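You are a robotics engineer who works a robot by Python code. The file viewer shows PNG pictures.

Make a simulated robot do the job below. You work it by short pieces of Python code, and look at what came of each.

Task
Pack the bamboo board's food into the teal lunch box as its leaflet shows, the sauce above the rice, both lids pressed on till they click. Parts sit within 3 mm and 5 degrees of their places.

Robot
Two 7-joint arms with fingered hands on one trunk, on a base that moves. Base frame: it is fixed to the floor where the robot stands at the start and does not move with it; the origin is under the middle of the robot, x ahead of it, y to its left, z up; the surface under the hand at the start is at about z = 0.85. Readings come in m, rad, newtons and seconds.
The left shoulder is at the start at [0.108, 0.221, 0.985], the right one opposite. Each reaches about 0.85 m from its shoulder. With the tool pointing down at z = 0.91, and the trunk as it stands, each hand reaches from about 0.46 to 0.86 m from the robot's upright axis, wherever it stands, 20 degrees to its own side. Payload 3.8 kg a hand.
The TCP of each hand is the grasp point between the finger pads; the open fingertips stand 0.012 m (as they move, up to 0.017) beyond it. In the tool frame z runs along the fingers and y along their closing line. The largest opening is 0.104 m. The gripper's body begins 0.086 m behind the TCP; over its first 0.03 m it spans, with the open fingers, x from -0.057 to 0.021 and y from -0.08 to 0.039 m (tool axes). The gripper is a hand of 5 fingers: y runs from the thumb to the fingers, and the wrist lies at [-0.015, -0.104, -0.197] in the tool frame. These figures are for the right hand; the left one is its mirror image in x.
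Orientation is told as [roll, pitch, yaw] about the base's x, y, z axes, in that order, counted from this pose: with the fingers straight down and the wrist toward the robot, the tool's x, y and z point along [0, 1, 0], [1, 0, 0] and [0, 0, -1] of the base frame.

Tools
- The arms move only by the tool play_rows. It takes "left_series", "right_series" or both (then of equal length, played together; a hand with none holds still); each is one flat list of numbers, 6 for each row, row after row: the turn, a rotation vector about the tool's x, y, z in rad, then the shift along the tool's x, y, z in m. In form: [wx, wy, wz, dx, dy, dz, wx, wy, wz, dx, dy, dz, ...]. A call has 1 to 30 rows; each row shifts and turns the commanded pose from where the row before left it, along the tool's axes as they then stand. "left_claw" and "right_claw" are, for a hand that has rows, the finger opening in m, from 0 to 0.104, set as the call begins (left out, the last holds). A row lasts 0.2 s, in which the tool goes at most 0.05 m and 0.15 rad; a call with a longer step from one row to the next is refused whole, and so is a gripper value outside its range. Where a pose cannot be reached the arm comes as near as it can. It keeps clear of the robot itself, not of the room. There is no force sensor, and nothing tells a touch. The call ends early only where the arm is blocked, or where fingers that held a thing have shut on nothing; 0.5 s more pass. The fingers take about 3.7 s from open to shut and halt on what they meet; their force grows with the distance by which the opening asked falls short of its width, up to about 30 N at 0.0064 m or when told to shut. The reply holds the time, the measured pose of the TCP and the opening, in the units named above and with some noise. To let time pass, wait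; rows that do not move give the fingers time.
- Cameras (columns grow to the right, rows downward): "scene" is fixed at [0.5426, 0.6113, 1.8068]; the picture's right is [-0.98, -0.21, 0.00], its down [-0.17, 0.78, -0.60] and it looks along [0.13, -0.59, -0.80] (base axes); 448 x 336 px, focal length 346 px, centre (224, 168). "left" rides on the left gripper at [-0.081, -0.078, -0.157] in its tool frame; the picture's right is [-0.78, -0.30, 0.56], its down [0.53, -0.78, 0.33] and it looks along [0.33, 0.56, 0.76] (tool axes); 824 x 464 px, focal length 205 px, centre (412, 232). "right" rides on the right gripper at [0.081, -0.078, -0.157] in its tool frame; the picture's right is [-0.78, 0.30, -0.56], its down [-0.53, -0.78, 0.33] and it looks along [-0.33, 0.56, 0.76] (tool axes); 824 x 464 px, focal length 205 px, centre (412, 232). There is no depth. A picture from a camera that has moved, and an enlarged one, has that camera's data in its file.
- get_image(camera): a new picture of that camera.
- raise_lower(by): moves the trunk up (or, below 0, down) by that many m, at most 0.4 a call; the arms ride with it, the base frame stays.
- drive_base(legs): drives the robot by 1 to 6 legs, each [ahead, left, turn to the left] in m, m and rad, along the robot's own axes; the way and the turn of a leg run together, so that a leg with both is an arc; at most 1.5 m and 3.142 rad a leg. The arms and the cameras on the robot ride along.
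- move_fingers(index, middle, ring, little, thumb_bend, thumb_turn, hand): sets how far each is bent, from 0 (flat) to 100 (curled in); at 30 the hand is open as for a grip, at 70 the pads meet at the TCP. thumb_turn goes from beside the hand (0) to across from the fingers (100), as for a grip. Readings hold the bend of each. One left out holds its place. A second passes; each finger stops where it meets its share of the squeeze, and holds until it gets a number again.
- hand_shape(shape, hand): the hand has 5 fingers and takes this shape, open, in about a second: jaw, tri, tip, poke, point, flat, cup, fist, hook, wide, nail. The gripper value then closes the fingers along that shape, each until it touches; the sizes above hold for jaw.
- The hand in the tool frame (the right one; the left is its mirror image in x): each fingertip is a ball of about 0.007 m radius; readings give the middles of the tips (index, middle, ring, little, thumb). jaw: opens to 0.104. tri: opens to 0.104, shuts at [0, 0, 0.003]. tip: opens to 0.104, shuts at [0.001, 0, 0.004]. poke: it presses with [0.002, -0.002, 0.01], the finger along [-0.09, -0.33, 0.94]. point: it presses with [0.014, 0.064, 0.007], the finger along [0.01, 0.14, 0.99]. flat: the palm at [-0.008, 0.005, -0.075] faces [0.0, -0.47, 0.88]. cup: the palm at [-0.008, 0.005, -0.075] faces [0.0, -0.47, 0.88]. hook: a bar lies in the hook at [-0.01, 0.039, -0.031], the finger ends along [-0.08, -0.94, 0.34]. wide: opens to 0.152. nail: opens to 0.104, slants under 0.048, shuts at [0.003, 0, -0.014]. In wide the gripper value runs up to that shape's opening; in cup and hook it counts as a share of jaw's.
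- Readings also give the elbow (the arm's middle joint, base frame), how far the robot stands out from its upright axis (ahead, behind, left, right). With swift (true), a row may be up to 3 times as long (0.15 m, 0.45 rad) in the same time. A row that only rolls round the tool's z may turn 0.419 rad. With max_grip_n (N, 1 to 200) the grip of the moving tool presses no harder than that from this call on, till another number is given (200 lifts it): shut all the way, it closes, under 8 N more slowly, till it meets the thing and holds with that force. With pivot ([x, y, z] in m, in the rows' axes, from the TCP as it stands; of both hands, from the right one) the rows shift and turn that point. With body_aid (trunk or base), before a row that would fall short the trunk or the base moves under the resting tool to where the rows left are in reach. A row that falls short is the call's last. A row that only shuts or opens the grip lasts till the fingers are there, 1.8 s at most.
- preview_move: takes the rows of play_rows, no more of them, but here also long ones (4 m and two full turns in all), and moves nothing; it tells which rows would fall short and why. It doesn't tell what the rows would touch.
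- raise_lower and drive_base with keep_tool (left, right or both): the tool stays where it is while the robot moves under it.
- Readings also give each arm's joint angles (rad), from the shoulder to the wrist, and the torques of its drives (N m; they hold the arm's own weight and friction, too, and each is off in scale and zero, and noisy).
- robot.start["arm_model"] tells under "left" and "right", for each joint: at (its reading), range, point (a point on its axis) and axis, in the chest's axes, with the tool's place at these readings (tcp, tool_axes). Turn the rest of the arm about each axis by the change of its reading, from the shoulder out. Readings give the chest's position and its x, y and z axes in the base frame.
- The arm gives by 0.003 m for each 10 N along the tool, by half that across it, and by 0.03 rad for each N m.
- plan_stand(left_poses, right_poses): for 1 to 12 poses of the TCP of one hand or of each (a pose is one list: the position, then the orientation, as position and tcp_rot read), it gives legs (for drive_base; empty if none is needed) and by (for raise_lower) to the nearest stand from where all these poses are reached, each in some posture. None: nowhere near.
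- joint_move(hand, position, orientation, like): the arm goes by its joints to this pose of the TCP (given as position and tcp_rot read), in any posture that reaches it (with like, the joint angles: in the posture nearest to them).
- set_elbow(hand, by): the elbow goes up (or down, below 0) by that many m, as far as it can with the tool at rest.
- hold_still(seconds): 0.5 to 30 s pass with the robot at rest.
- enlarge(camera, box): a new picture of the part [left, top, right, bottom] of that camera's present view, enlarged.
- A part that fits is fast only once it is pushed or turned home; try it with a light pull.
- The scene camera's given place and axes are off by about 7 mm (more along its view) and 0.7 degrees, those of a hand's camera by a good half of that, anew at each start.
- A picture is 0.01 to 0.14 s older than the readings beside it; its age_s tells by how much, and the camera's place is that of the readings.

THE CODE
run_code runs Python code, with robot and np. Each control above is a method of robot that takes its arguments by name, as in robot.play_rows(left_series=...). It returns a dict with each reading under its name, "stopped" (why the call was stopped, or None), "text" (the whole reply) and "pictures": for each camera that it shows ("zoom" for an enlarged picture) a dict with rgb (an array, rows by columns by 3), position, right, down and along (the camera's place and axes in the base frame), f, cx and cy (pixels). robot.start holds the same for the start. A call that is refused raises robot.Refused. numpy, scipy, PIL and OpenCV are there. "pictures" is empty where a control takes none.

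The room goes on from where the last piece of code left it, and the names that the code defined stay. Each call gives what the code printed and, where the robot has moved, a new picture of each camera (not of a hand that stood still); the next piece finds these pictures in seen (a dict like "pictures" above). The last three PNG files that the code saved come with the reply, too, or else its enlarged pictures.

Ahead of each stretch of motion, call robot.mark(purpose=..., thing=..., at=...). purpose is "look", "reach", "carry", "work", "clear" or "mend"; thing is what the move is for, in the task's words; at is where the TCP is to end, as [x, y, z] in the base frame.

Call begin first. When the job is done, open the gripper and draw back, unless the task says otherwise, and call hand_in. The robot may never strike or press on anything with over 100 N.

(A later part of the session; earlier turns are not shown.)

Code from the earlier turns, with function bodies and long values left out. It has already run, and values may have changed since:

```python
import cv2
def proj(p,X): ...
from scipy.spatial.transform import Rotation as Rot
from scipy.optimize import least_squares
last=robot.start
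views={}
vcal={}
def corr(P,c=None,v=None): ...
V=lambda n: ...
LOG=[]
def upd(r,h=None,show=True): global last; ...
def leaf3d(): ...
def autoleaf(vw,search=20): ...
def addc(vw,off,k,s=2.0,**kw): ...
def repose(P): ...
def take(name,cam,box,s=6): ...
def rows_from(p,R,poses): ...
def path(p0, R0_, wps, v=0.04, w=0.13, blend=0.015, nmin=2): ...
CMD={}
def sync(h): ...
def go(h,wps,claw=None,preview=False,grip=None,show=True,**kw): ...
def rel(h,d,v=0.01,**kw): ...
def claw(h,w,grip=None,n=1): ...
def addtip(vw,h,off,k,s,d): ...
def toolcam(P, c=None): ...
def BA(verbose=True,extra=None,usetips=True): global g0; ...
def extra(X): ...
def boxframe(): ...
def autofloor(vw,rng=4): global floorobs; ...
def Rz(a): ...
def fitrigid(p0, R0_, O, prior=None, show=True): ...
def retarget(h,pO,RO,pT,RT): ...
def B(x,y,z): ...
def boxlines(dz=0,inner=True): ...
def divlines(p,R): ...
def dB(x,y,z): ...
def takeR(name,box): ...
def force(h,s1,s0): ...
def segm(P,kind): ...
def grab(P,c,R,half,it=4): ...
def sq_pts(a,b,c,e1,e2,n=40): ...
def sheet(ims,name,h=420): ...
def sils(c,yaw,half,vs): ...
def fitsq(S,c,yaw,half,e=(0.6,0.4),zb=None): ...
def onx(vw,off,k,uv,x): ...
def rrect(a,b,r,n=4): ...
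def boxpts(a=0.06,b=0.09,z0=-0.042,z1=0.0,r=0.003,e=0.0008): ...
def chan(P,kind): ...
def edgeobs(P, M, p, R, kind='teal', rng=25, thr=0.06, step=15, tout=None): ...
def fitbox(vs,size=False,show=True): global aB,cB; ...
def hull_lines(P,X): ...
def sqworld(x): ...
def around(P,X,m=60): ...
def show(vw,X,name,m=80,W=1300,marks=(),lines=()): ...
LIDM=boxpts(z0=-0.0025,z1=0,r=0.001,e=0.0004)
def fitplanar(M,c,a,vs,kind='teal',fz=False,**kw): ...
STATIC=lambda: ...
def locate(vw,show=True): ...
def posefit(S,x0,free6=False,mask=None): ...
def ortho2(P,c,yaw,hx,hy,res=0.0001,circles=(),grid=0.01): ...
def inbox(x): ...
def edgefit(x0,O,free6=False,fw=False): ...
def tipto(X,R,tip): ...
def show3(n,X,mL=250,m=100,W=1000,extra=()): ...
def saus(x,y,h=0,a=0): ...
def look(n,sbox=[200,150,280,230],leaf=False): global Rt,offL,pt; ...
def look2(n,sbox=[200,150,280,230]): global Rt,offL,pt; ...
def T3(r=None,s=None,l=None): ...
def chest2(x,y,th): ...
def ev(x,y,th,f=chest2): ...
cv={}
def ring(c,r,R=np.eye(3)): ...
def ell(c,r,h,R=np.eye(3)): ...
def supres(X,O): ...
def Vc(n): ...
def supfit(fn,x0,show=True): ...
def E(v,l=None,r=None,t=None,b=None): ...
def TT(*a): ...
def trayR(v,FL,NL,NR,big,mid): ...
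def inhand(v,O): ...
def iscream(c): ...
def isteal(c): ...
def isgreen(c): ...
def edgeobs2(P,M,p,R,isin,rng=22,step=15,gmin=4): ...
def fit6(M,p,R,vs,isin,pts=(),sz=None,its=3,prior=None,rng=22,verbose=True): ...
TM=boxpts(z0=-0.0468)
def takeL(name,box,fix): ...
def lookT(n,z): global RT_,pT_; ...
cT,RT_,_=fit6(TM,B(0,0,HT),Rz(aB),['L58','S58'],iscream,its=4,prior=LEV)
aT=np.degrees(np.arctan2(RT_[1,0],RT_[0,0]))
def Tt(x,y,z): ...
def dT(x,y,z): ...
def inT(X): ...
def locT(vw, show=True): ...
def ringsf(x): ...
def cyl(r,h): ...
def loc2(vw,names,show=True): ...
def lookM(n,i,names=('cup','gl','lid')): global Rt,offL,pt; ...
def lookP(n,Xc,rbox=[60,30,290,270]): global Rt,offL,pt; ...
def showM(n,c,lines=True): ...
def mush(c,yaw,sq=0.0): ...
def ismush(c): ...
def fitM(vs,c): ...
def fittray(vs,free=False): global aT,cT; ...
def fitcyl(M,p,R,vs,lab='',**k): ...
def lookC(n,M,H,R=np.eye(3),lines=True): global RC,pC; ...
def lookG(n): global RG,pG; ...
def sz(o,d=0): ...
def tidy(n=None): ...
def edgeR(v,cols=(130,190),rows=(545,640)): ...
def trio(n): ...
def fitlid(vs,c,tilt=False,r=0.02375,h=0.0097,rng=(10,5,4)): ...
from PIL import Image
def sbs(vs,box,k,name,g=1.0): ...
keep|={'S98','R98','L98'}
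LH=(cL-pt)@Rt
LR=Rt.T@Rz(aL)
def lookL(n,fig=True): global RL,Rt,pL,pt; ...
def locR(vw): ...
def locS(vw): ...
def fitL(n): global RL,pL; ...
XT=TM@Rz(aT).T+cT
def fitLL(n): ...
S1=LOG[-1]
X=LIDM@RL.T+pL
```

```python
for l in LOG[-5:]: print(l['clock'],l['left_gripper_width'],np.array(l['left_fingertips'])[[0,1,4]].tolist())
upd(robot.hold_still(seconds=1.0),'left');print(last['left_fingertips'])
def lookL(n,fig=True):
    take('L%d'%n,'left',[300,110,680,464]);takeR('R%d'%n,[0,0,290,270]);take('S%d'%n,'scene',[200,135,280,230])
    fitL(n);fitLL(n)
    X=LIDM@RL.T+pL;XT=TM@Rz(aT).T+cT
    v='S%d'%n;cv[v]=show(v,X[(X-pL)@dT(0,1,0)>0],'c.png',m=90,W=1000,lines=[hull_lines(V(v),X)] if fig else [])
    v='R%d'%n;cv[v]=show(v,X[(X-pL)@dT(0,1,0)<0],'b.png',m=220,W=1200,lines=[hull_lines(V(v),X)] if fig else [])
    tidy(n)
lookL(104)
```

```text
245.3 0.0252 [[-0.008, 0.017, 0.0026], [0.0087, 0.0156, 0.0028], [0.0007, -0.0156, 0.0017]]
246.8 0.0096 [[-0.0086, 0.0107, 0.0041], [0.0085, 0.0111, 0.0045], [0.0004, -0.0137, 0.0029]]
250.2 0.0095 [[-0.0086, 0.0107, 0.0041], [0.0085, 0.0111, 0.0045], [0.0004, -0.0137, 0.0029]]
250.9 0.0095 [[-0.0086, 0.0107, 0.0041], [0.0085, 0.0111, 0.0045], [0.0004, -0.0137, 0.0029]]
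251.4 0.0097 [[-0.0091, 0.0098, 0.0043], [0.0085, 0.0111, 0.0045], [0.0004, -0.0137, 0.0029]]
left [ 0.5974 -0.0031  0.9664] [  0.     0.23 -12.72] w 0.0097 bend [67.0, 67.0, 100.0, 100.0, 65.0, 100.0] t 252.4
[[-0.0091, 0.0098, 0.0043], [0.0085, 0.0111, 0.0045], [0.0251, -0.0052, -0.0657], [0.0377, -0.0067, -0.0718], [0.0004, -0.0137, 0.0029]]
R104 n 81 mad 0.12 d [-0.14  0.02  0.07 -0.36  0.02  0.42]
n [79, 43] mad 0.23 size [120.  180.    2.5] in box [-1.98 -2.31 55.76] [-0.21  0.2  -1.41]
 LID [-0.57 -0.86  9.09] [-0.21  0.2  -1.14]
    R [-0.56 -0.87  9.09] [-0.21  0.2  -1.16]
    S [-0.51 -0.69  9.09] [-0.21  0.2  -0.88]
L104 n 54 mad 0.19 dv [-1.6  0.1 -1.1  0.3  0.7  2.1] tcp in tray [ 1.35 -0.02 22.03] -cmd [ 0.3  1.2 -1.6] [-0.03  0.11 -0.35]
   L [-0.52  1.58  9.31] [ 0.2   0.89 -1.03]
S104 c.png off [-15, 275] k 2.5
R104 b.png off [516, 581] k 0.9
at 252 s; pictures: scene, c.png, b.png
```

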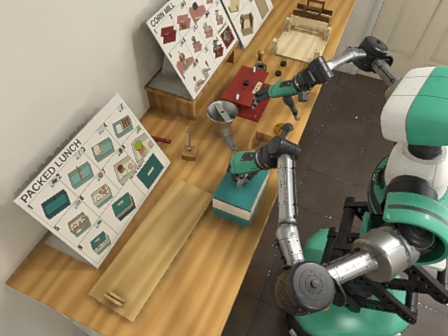

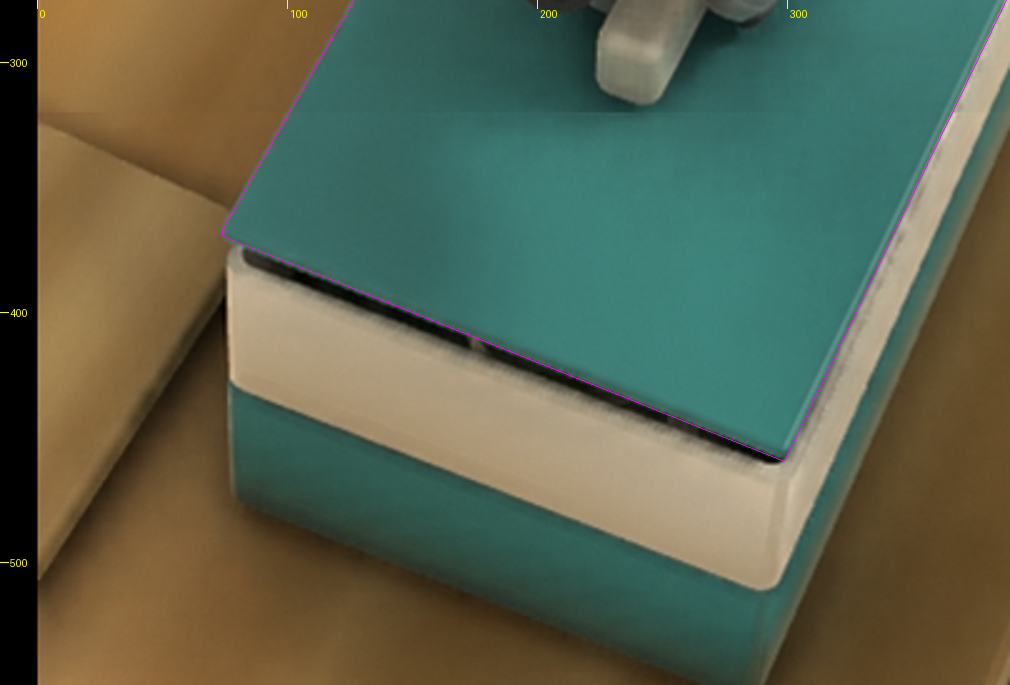

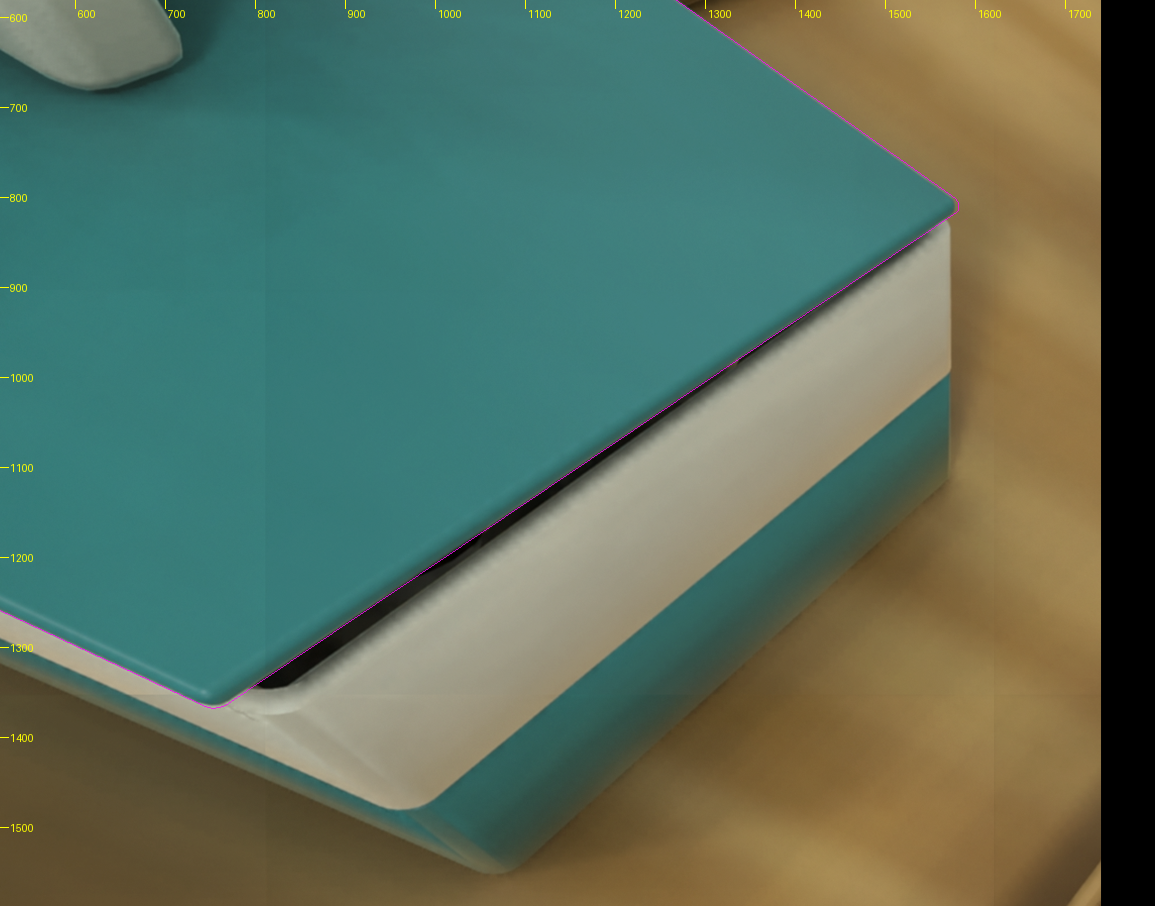

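```python
p0,R0=CMD['left']
go('left',[(p0+dT(0.0004,0.0007,-0.0015),Rz(1.0)@R0,0.003)],nmin=3)
print('F',force('left',LOG[-1],S1))
lookL(105)
```

```text
left [ 0.5983 -0.0012  0.9643] [  0.17   0.17 -11.63] w 0.0089 bend [67.0, 67.0, 100.0, 100.0, 65.0, 100.0] t 253.4
  rows 3 err mm [0.3 1.8 0. ] deg [ 0.1   0.01 -0.37] tq [11.47, -2.05, 8.34, -0.9, -0.63, 0.26, -0.05]
F [0.0496 0.1541 0.0529]
R105 n 81 mad 0.13 d [-0.17  0.04  0.09 -0.33  0.02  0.45]
n [78, 33] mad 0.2 size [120.  180.    2.5] in box [-1.18 -1.2  53.89] [-0.46  0.18 -0.63]
 LID [0.22 0.25 7.23] [-0.46  0.18 -0.37]
    R [0.23 0.25 7.23] [-0.46  0.18 -0.38]
    S [0.23 1.55 7.23] [-0.46  0.18 -0.15]
L105 n 53 mad 0.07 dv [-0.3  0.3 -1.1  1.4 -1.  -0.2] tcp in tray [ 1.88 -0.93 21.62] -cmd [ 0.  -0.4 -0.5] [ 0.04  0.03 -0.34]
   L [0.   0.63 8.87] [ 0.16  0.86 -0.15]
S105 c.png off [-16, 281] k 2.5
R105 b.png off [539, 573] k 1.0
at 253 s; pictures: scene, c.png, b.png
```

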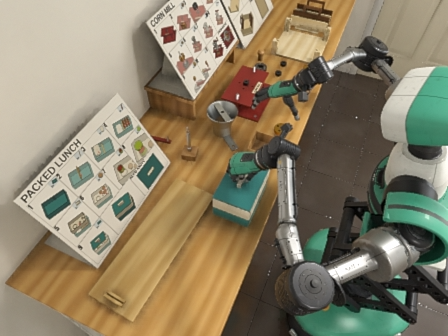

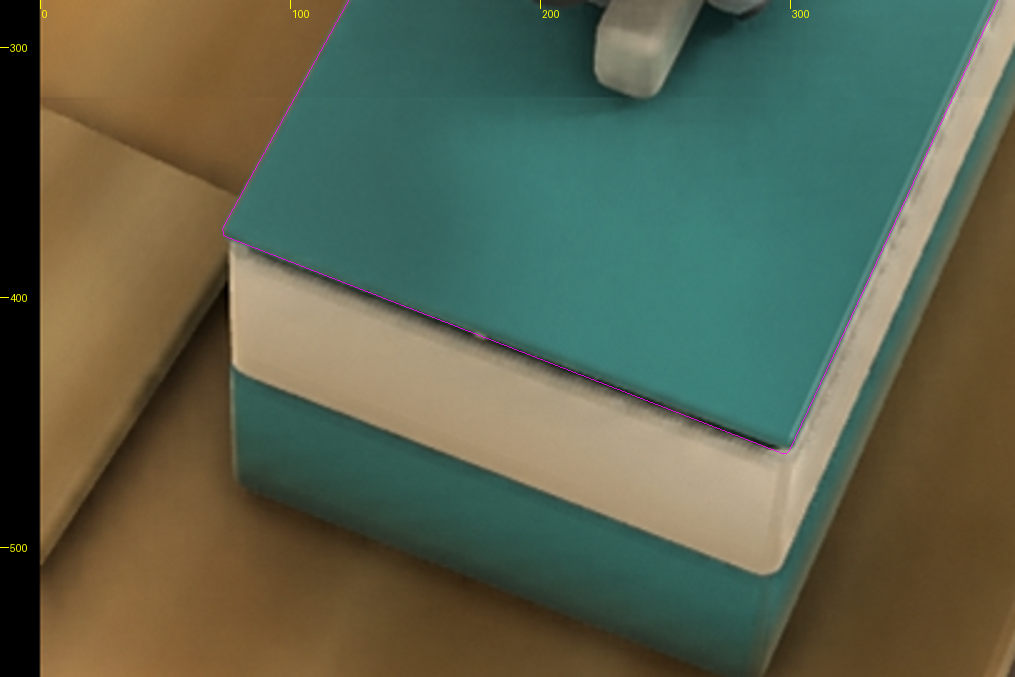

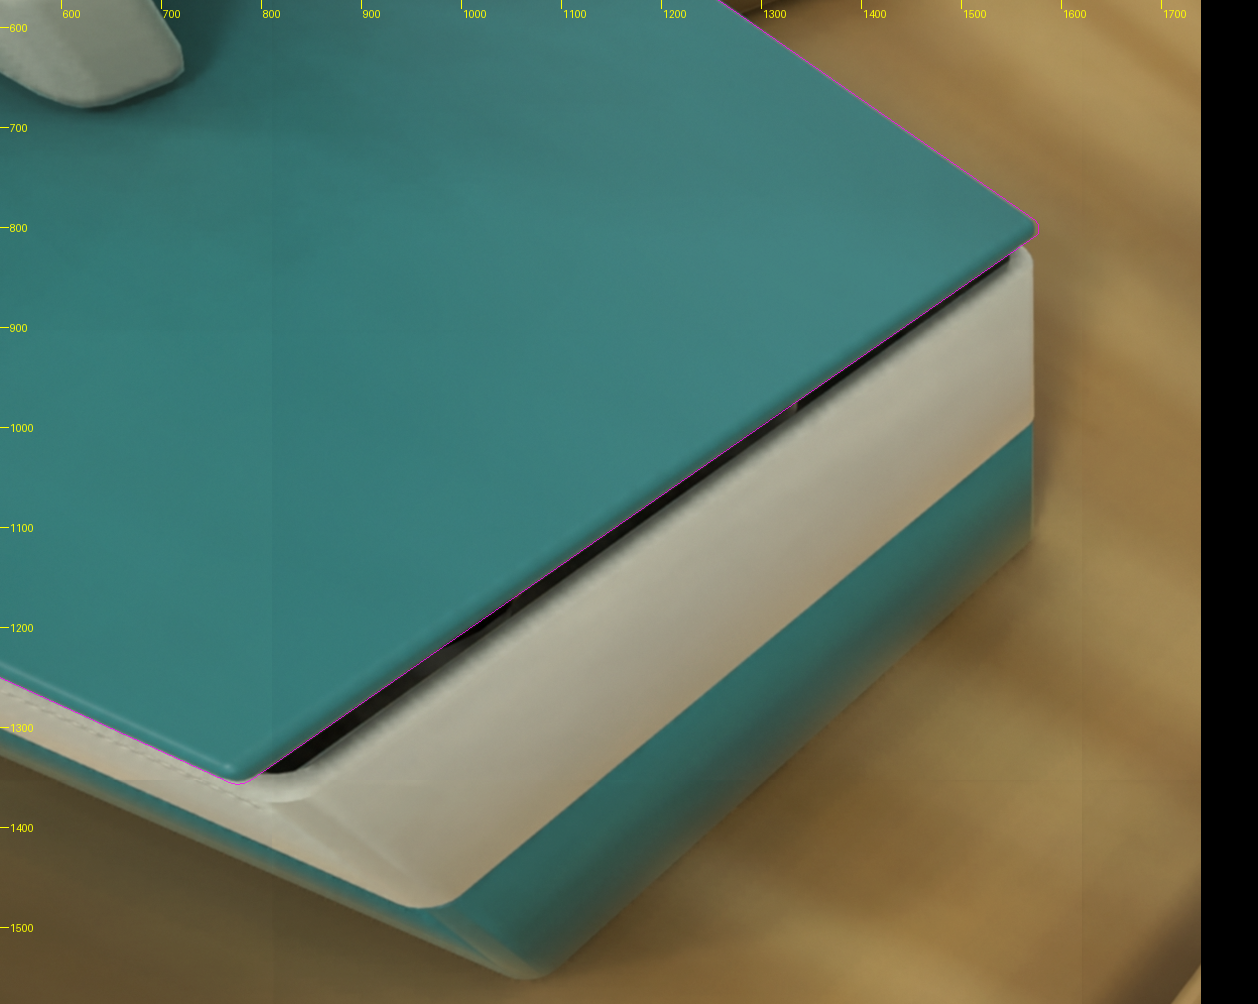

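```python
p0,R0=CMD['left'];S1=LOG[-1]
go('left',[(p0+dT(-0.0001,-0.0002,-0.0005),Rz(0.2)@R0,0.001),(p0+dT(-0.0001,-0.0002,-0.0055),Rz(0.2)@R0,0.002)],blend=0)
print('F',force('left',LOG[-1],S1))
lookL(106)
```

```text
left [ 0.5982 -0.0027  0.9602] [  0.11   0.23 -11.12] w 0.0085 bend [68.0, 67.0, 100.0, 100.0, 65.0, 100.0] t 254.5
  rows 4 err mm [0.3 0.5 1.4] deg [ 0.05  0.08 -0.05] tq [10.45, -1.69, 7.6, -0.89, -0.64, 0.26, -0.14]
F [-0.9362  0.2209  2.1642]
R106 n 80 mad 0.09 d [-0.1   0.03  0.01 -0.34  0.07  0.43]
n [70, 45] mad 0.22 size [120.  180.    2.5] in box [-1.38 -1.94 50.05] [-0.41 -0.36 -0.67]
 LID [ 0.03 -0.49  3.39] [-0.41 -0.36 -0.41]
    R [ 0.08 -0.48  3.39] [-0.41 -0.36 -0.47]
    S [-0.03 -0.21  3.39] [-0.41 -0.37 -0.1 ]
L106 n 51 mad 0.14 dv [-0.5  0.3 -1.   0.8 -0.5  0.3] tcp in tray [ 1.97 -0.96 17.49] -cmd [ 0.3 -0.3  0.9] [-0.01  0.07  0.  ]
   L [0.03 0.37 4.78] [-0.1   0.18 -0.37]
S106 c.png off [-15, 283] k 2.5
R106 b.png off [566, 591] k 1.0
at 254 s; pictures: scene, left, c.png, b.png
```

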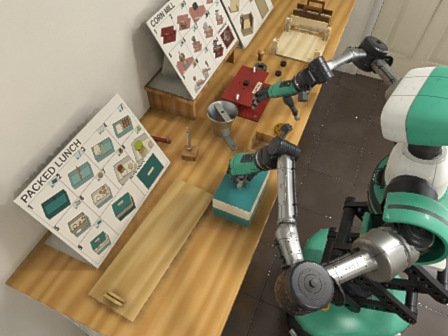

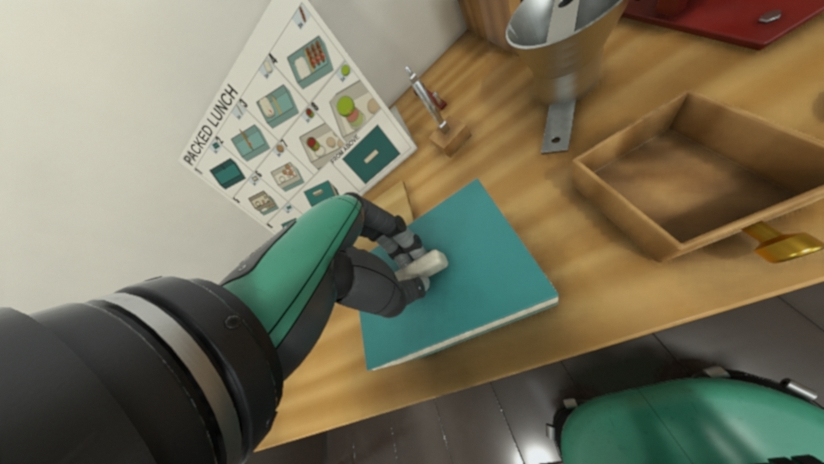

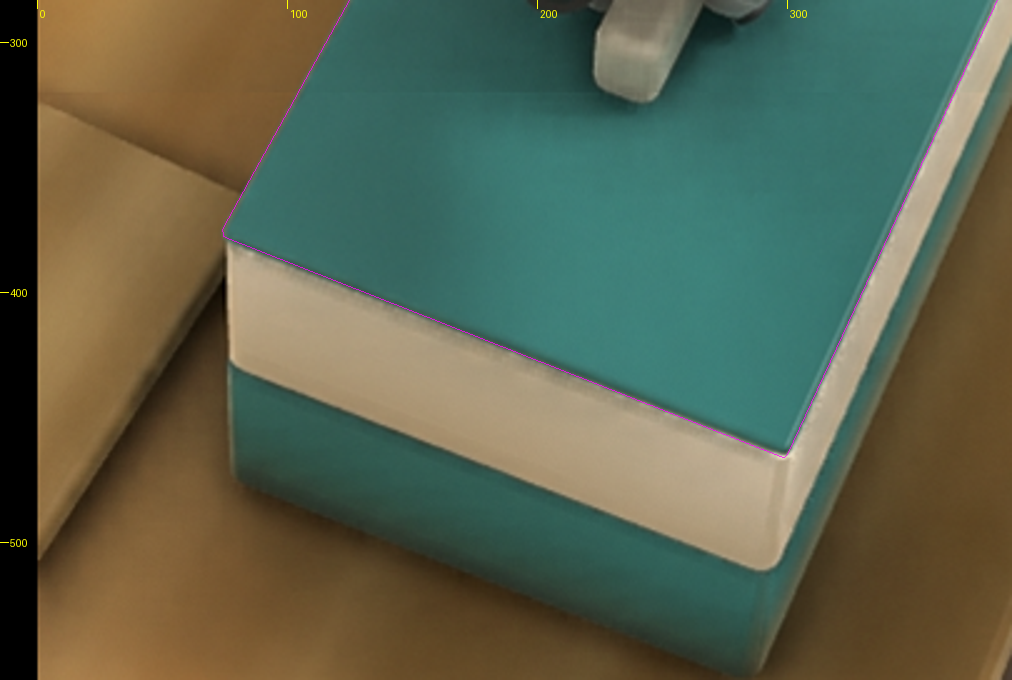

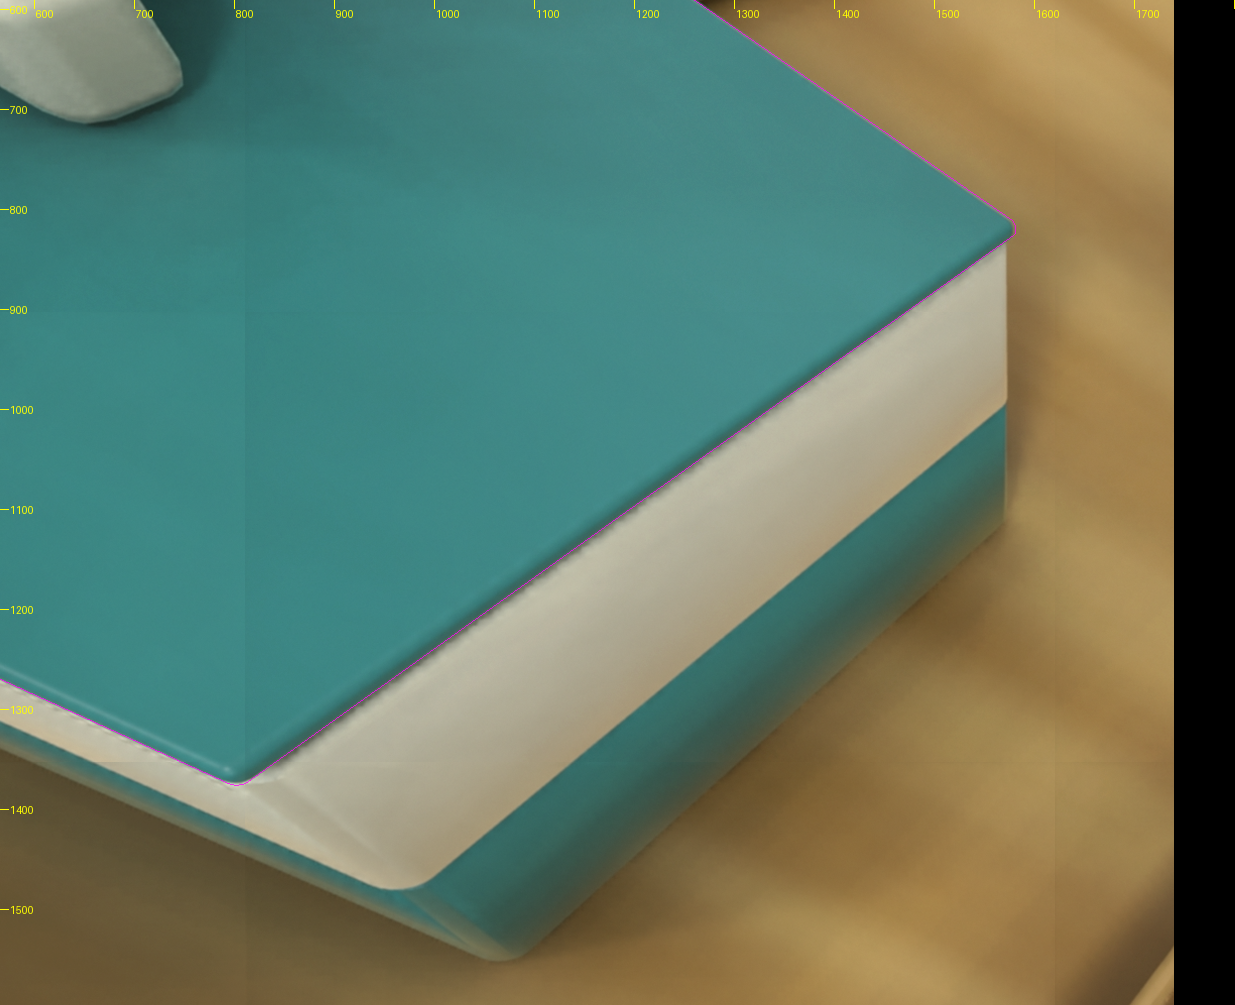

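```python
p0,R0=CMD['left'];PL0=p0.copy();keep|={'L106','R106','S106'}
robot.mark(purpose='work',thing='press the teal lid onto the tray',at=(p0+[0,0,-0.013]).tolist())
go('left',[(p0+[0,0,-0.013],R0,0.003)])
print('F',force('left',LOG[-1],S1),last['left_fingertips'])
lookL(107)
```

```text
left [ 0.5986 -0.0031  0.9588] [ -0.11  -0.46 -11.12] w 0.0096 bend [68.0, 68.0, 100.0, 100.0, 65.0, 100.0] t 255.6
  rows 5 err mm [ 0.7  0.1 13. ] deg [-0.31 -0.55 -0.05] tq [1.9, -1.2, -0.41, 0.67, 1.18, -0.6, -0.22]
F [-0.8132  0.3934 21.7287] [[-0.0091, 0.0098, 0.0043], [0.0084, 0.0097, 0.0037], [0.0251, -0.0052, -0.0657], [0.0377, -0.0067, -0.0718], [0.0001, -0.0134, 0.0017]]
R107 n 81 mad 0.06 d [-0.02 -0.38 -0.19 -0.32  1.31 -0.67]
n [80, 44] mad 0.11 size [120.  180.    2.5] in box [-1.31 -1.79 48.84] [-0.3  -0.2  -0.66]
 LID [ 0.1  -0.34  2.17] [-0.3  -0.2  -0.39]
    R [ 0.09 -0.35  2.17] [-0.3  -0.2  -0.39]
    S [ 0.16 -0.29  2.17] [-0.3  -0.2  -0.36]
L107 n 52 mad 0.13 dv [-0.5  0.4 -0.7  0.9 -0.2  0.4] tcp in tray [ 1.95 -1.46 15.52] -cmd [ 0.1 -0.8 11.9] [-0.33 -0.57 -0.04]
   L [-0.04 -0.12  4.01] [-0.07  0.12 -0.36]
S107 c.png off [-15, 284] k 2.5
R107 b.png off [586, 592] k 1.0
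at 256 s; pictures: scene, c.png, b.png
```

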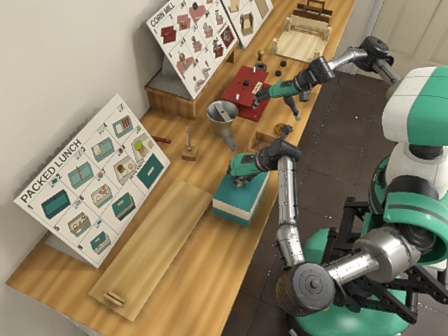

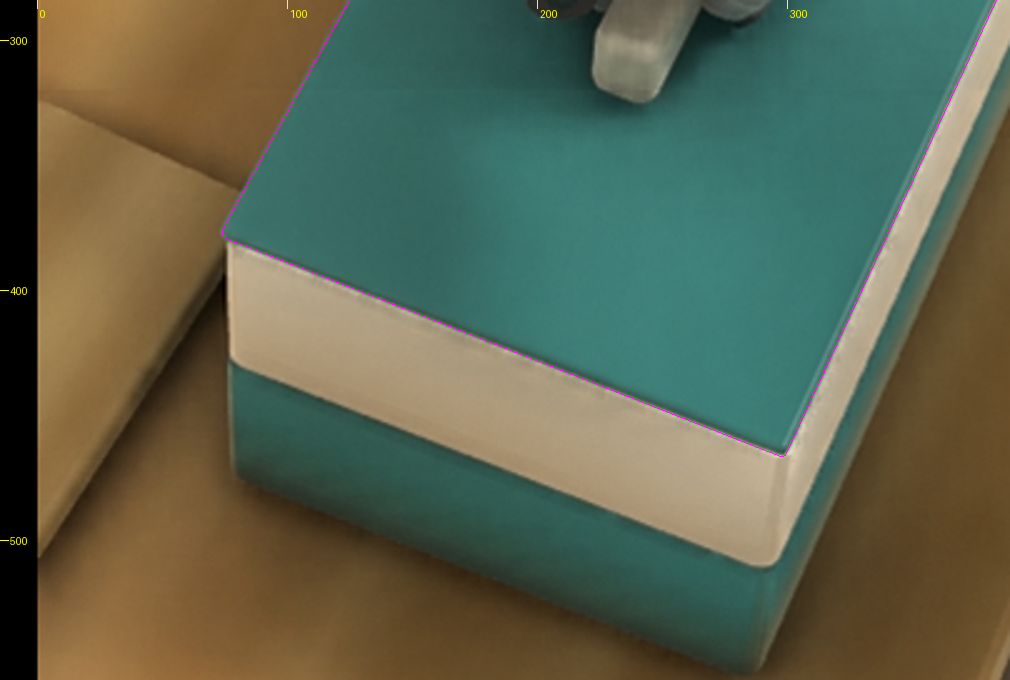

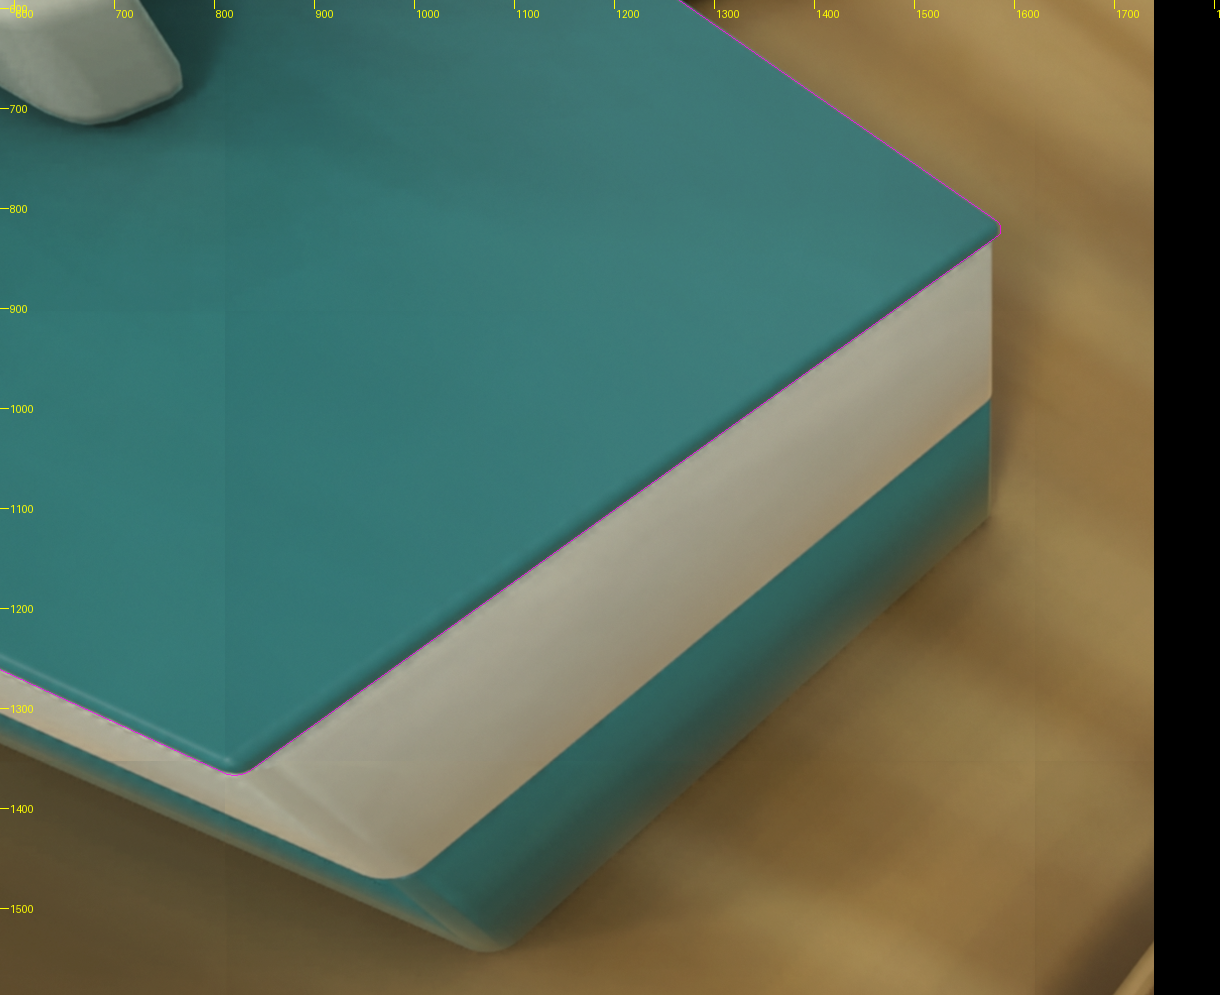

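```python
p0,R0=CMD['left'];PL1=p0.copy();keep|={'L107','R107','S107'}
robot.mark(purpose='work',thing='light pull on the teal lid to check that it holds',at=(p0+[0,0,0.016]).tolist())
go('left',[(p0+[0,0,0.016],R0,0.004)])
print('F',force('left',LOG[-1],S1),last['left_fingertips'])
n=108
take('L%d'%n,'left',[300,110,680,464]);takeR('R%d'%n,[0,0,290,270]);take('S%d'%n,'scene',[200,135,280,230])
vcal['R108']=vcal['R105'].copy();vcal['S108']=vcal['S105'].copy()
def both(n):
    vs=['R%d'%n,'S%d'%n]
    p_,R_,_=fit6(LIDM,Tt(0,0,0.004),Rz(aT),vs,isteal,its=4,rng=30,verbose=False);print(' LID',inT(p_),np.degrees(Rot.from_matrix(Rz(-aT)@R_).as_rotvec()).round(2))
    p_,R_,_=fit6(TM,Tt(0,0,0.001),Rz(aT),vs,iscream,its=4,rng=20,verbose=False,prior=[1,1,1,.001,.001,1]);print(' TRAY',inT(p_),np.degrees(Rot.from_matrix(Rz(-aT)@R_).as_rotvec()).round(2))
both(106);both(108)
sbs(['R106','R107','R108'],[740,1250,1140,1580],1.4,'a.png',1.2)
sbs(['R106','R107','R108'],[1400,760,1620,1140],2.2,'b.png',1.2)
sbs(['S106','S107','S108'],[60,340,360,570],2,'c.png',1.2);tidy(108)
```

```text
left [ 0.5972 -0.0005  0.9604] [  0.23   0.23 -11.12] w 0.0102 bend [68.0, 68.0, 100.0, 100.0, 64.0, 100.0] t 257.0
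  rows 5 err mm [-0.7  2.7 -1.4] deg [ 0.16  0.05 -0.05] tq [12.43, -1.17, 9.21, -0.95, -0.87, 0.4, -0.05]
F [-0.1713 -0.0786 -2.2234] [[-0.0096, 0.01, 0.0026], [0.008, 0.011, 0.0048], [0.0251, -0.0052, -0.0657], [0.0377, -0.0067, -0.0718], [0.0001, -0.0134, 0.0017]]
 LID [ 0.04 -0.51  3.41] [-0.44 -0.32 -0.43]
 TRAY [-0.02  0.01  0.05] [-0.15 -0.01 -0.  ]
 LID [-0.23  0.58  4.33] [-0.7  -0.36 -0.39]
 TRAY [-0.3   0.97  2.13] [-0.42 -0.06  0.05]
at 257 s; pictures: scene, left, a.png, b.png, c.png
```

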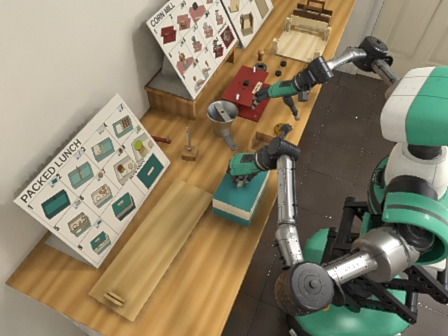

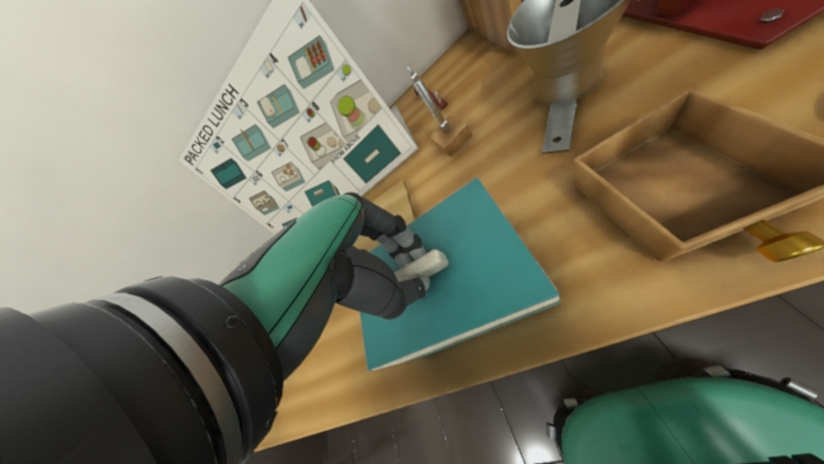

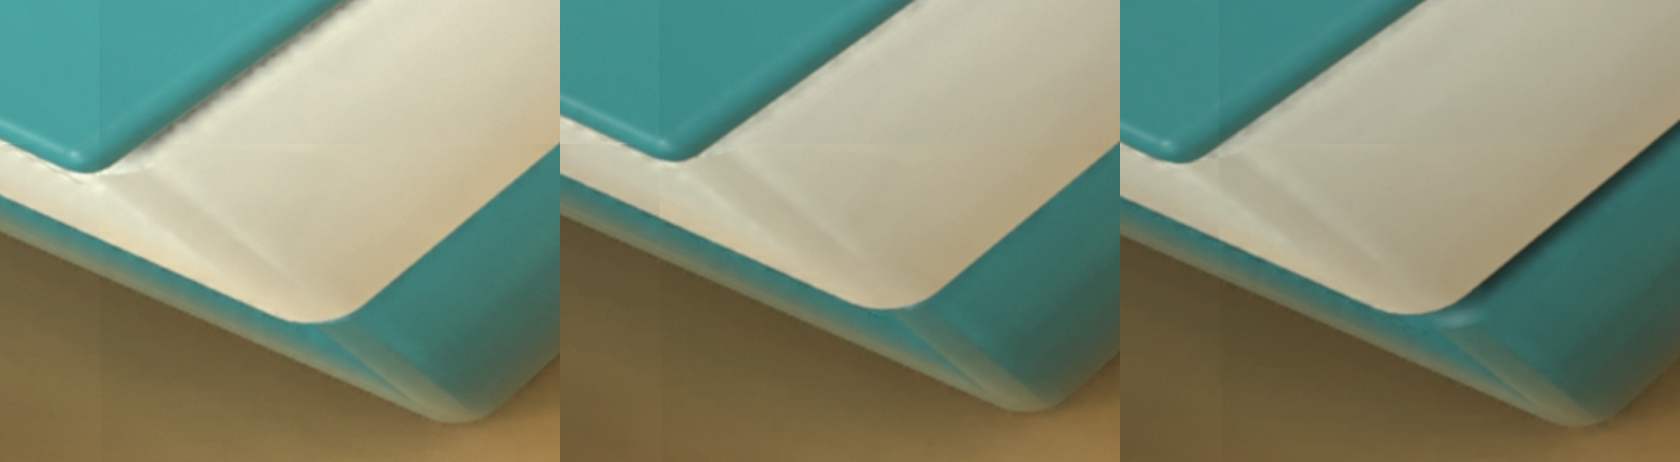

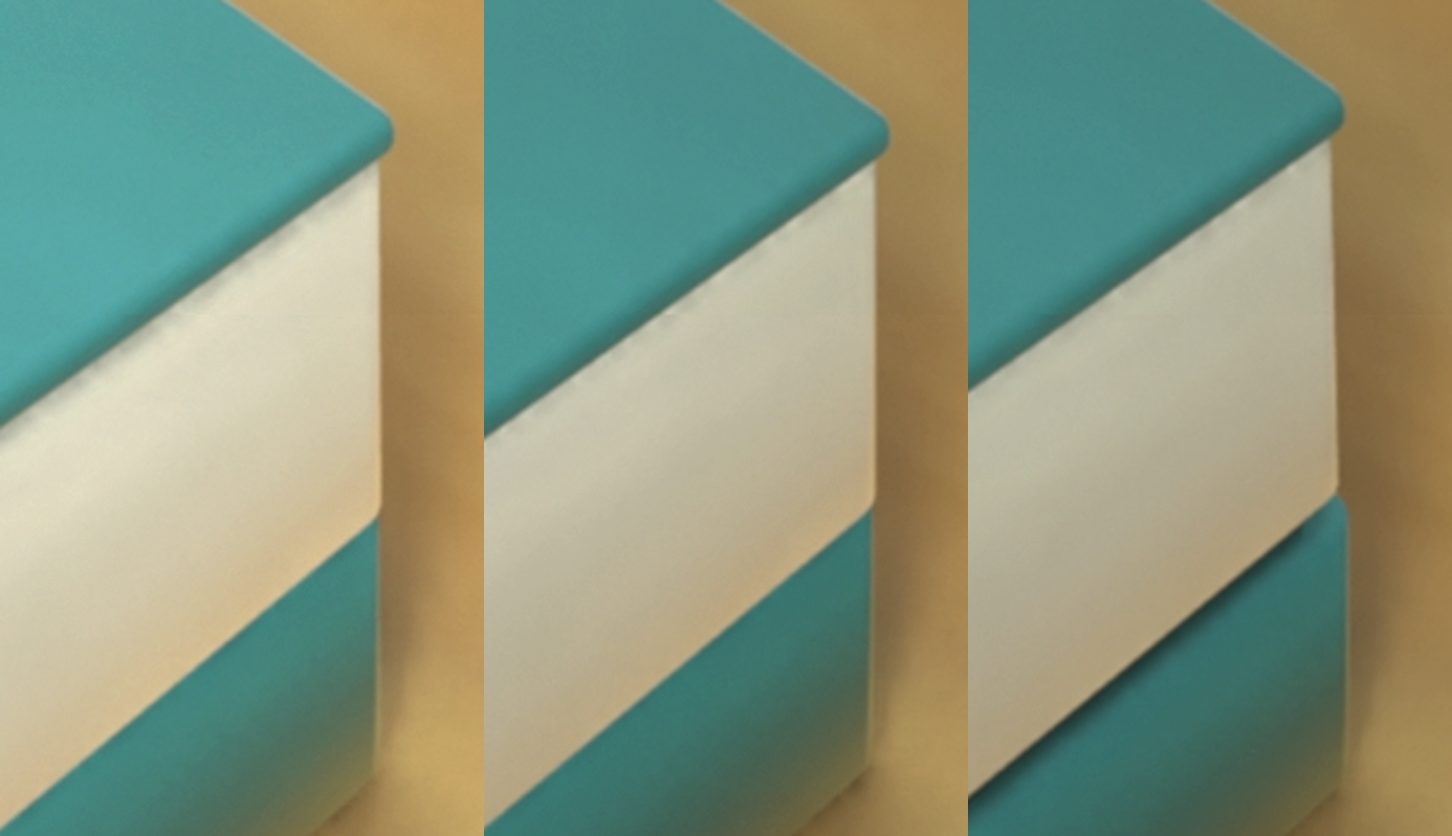

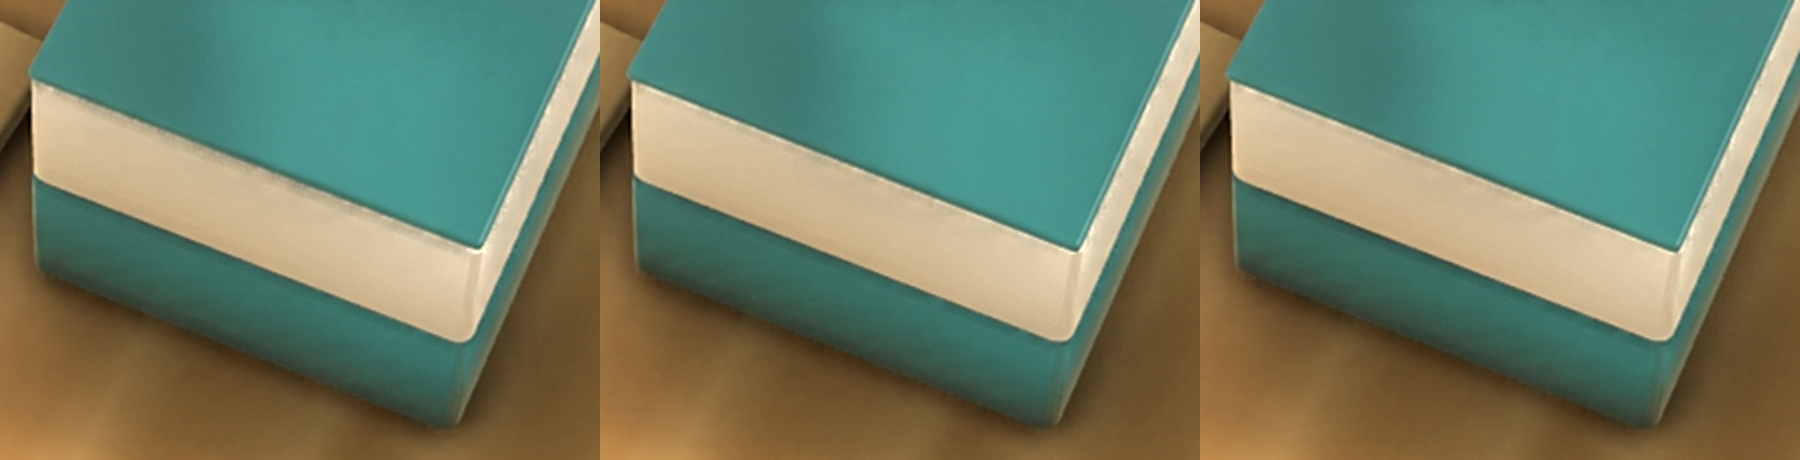

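```python
p0,R0=CMD['left'];p1=p0+dT(0,-0.0003,-0.0062)
robot.mark(purpose='work',thing='set the lidded tray back down on the lunch box',at=p1.tolist())
go('left',[(p1,R0,0.002)])
print('F',force('left',LOG[-1],S1))
n=109
takeR('R%d'%n,[0,0,290,270]);take('S%d'%n,'scene',[200,135,280,230])
vcal['R109']=vcal['R106'].copy();vcal['S109']=vcal['S105'].copy();both(109)
sbs(['R106','R109'],[740,1250,1140,1580],1.6,'a.png',1.2)
sbs(['R106','R109'],[1400,760,1620,1140],2.2,'b.png',1.2)
sbs(['S106','S109'],[60,340,360,570],2.4,'c.png',1.2);tidy(109)
```

```text
left [ 0.5976 -0.0028  0.9589] [  0.11  -0.06 -11.06] w 0.0102 bend [68.0, 68.0, 100.0, 100.0, 65.0, 100.0] t 258.0
  rows 4 err mm [-0.2  0.7  3.3] deg [-0.   -0.21  0.  ] tq [9.42, -1.52, 6.79, 0.38, -0.01, 0.35, -0.04]
F [1.4225 1.0556 3.8784]
 LID [-0.07 -0.7   2.02] [-0.37 -0.37 -0.41]
 TRAY [-0.14 -0.25 -0.18] [-0.18 -0.    0.04]
at 258 s; pictures: scene, left, a.png, b.png, c.png
```

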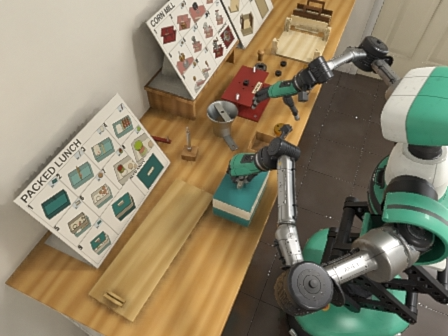

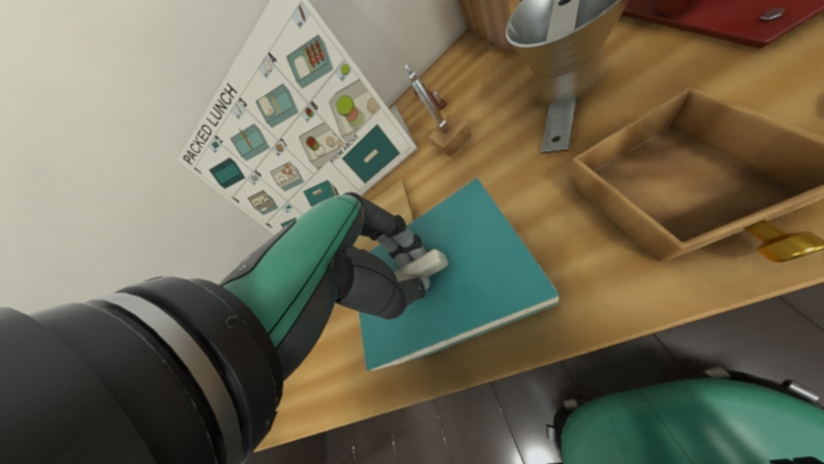

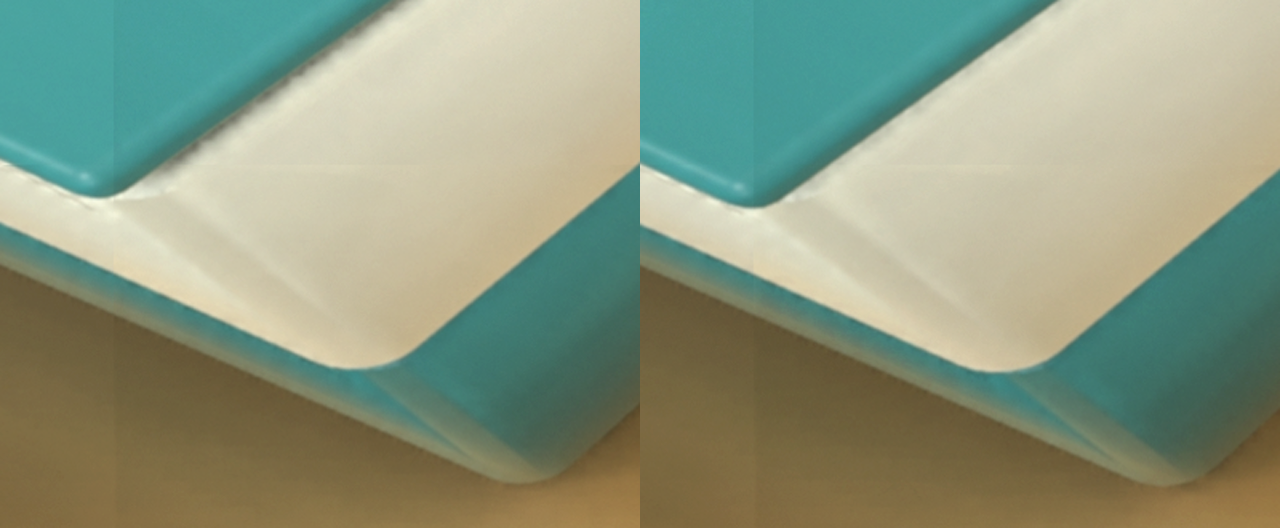

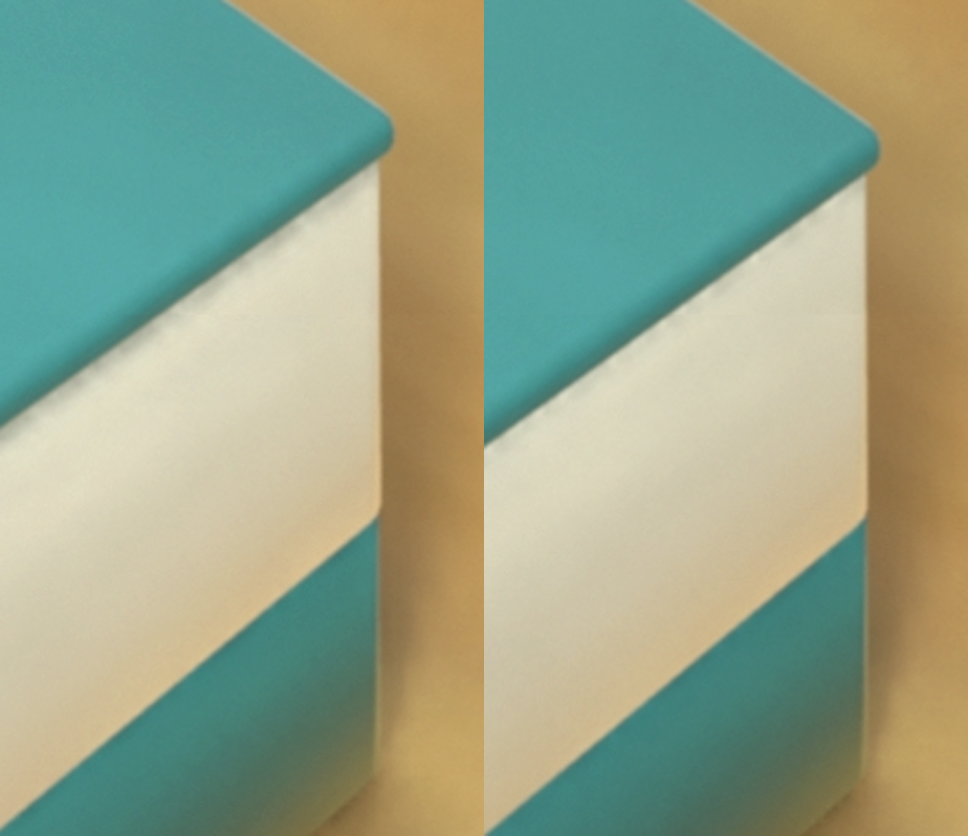

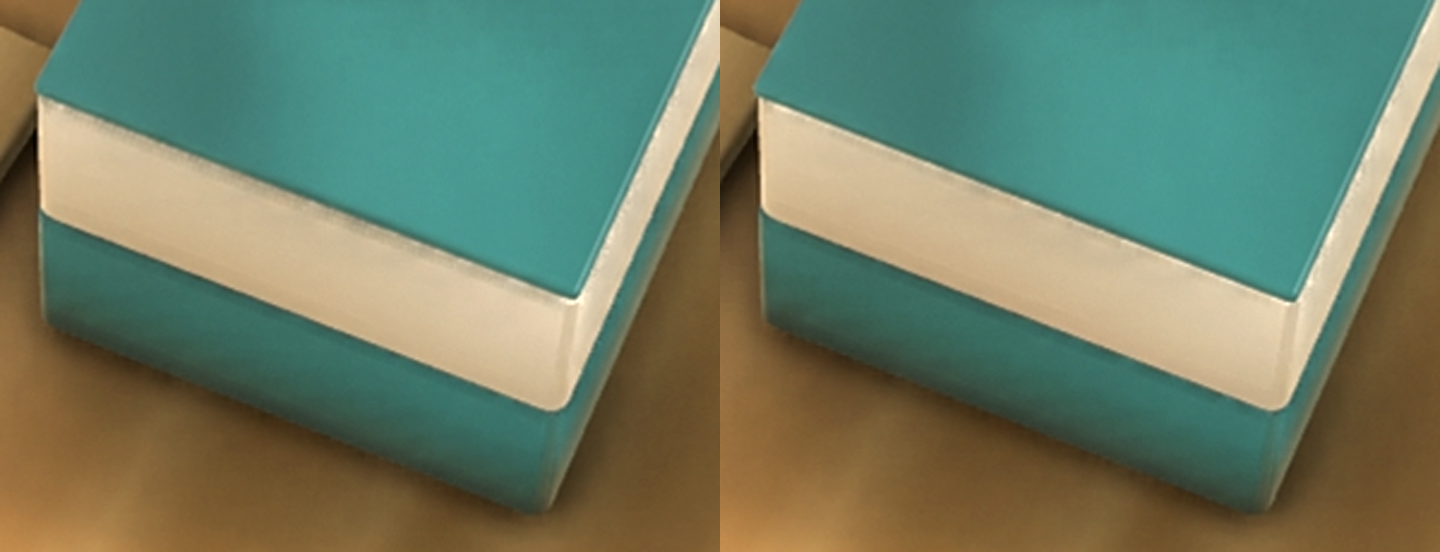

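```python
p0,R0=CMD['left'];pe=np.array([0.585,0.19,1.05])
robot.mark(purpose='clear',thing='teal lid of the lunch box',at=pe.tolist())
go('left',[(p0+[0,0,0.003],R0,0.001)],claw=0.03,grip=20,nmin=4)
print(last['left_gripper_width'])
if last['left_gripper_width']>0.02:
    p0=CMD['left'][0]
    wps=[(p0+[0,0,0.06],R0,0.02),(pe,R0,0.04)]
    go('left',wps,preview=True,blend=0.025)
    go('left',wps,claw=0.08,blend=0.025)
    n=110
    takeR('R%d'%n,[0,0,290,270]);take('S%d'%n,'scene',[200,135,280,230]);take('L110','left',[420,0,824,300],s=4)
    vcal['R110']=vcal['R105'].copy();vcal['S110']=vcal['S105'].copy();both(110)
    Image.fromarray(cv2.resize(views['S110']['rgb'],None,fx=2,fy=2,interpolation=cv2.INTER_CUBIC)).save('a.png')
    Image.fromarray(views['L110']['rgb']).save('b.png')
    s0=robot.start['pictures']['scene']['rgb'];s1=views['S110']['base']['rgb']
    Image.fromarray(cv2.resize(np.hstack([s0,s1]),None,fx=2,fy=2,interpolation=cv2.INTER_CUBIC)).save('c.png');tidy(110)
```

```text
left [ 0.5973 -0.0031  0.959 ] [  0.17   0.17 -11.06] w 0.022 bend [63.0, 63.0, 99.0, 100.0, 64.0, 100.0] t 260.1
  rows 4 err mm [-0.5  0.4  0.4] deg [0.1  0.01 0.  ] tq [11.42, -2.39, 8.01, -0.45, -0.22, 0.09, -0.1]
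0.022
11 rows; every row is in reach
left fingertips at the last pose, as now bent (base frame): [[0.6, 0.18, 1.047], [0.603, 0.196, 1.047], [0.584, 0.216, 1.112], [0.585, 0.227, 1.118], [0.576, 0.192, 1.05]]
left [0.5852 0.1914 1.0517] [  0.11   0.17 -11.06] w 0.0804 bend [39.0, 40.0, 95.0, 97.0, 39.0, 99.0] t 262.7
  rows 11 err mm [0.2 1.4 1.7] deg [0.04 0.02 0.  ] tq [6.12, -3.72, 7.23, -1.33, -0.29, 0.47, -0.12]
 LID [ 5.27 -1.08  2.69] [-0.08 -0.24  0.23]
 TRAY [  3.03   6.57 -19.33] [ 0.73 -0.2   0.55]
at 263 s; pictures: scene, left, a.png, b.png, c.png
```

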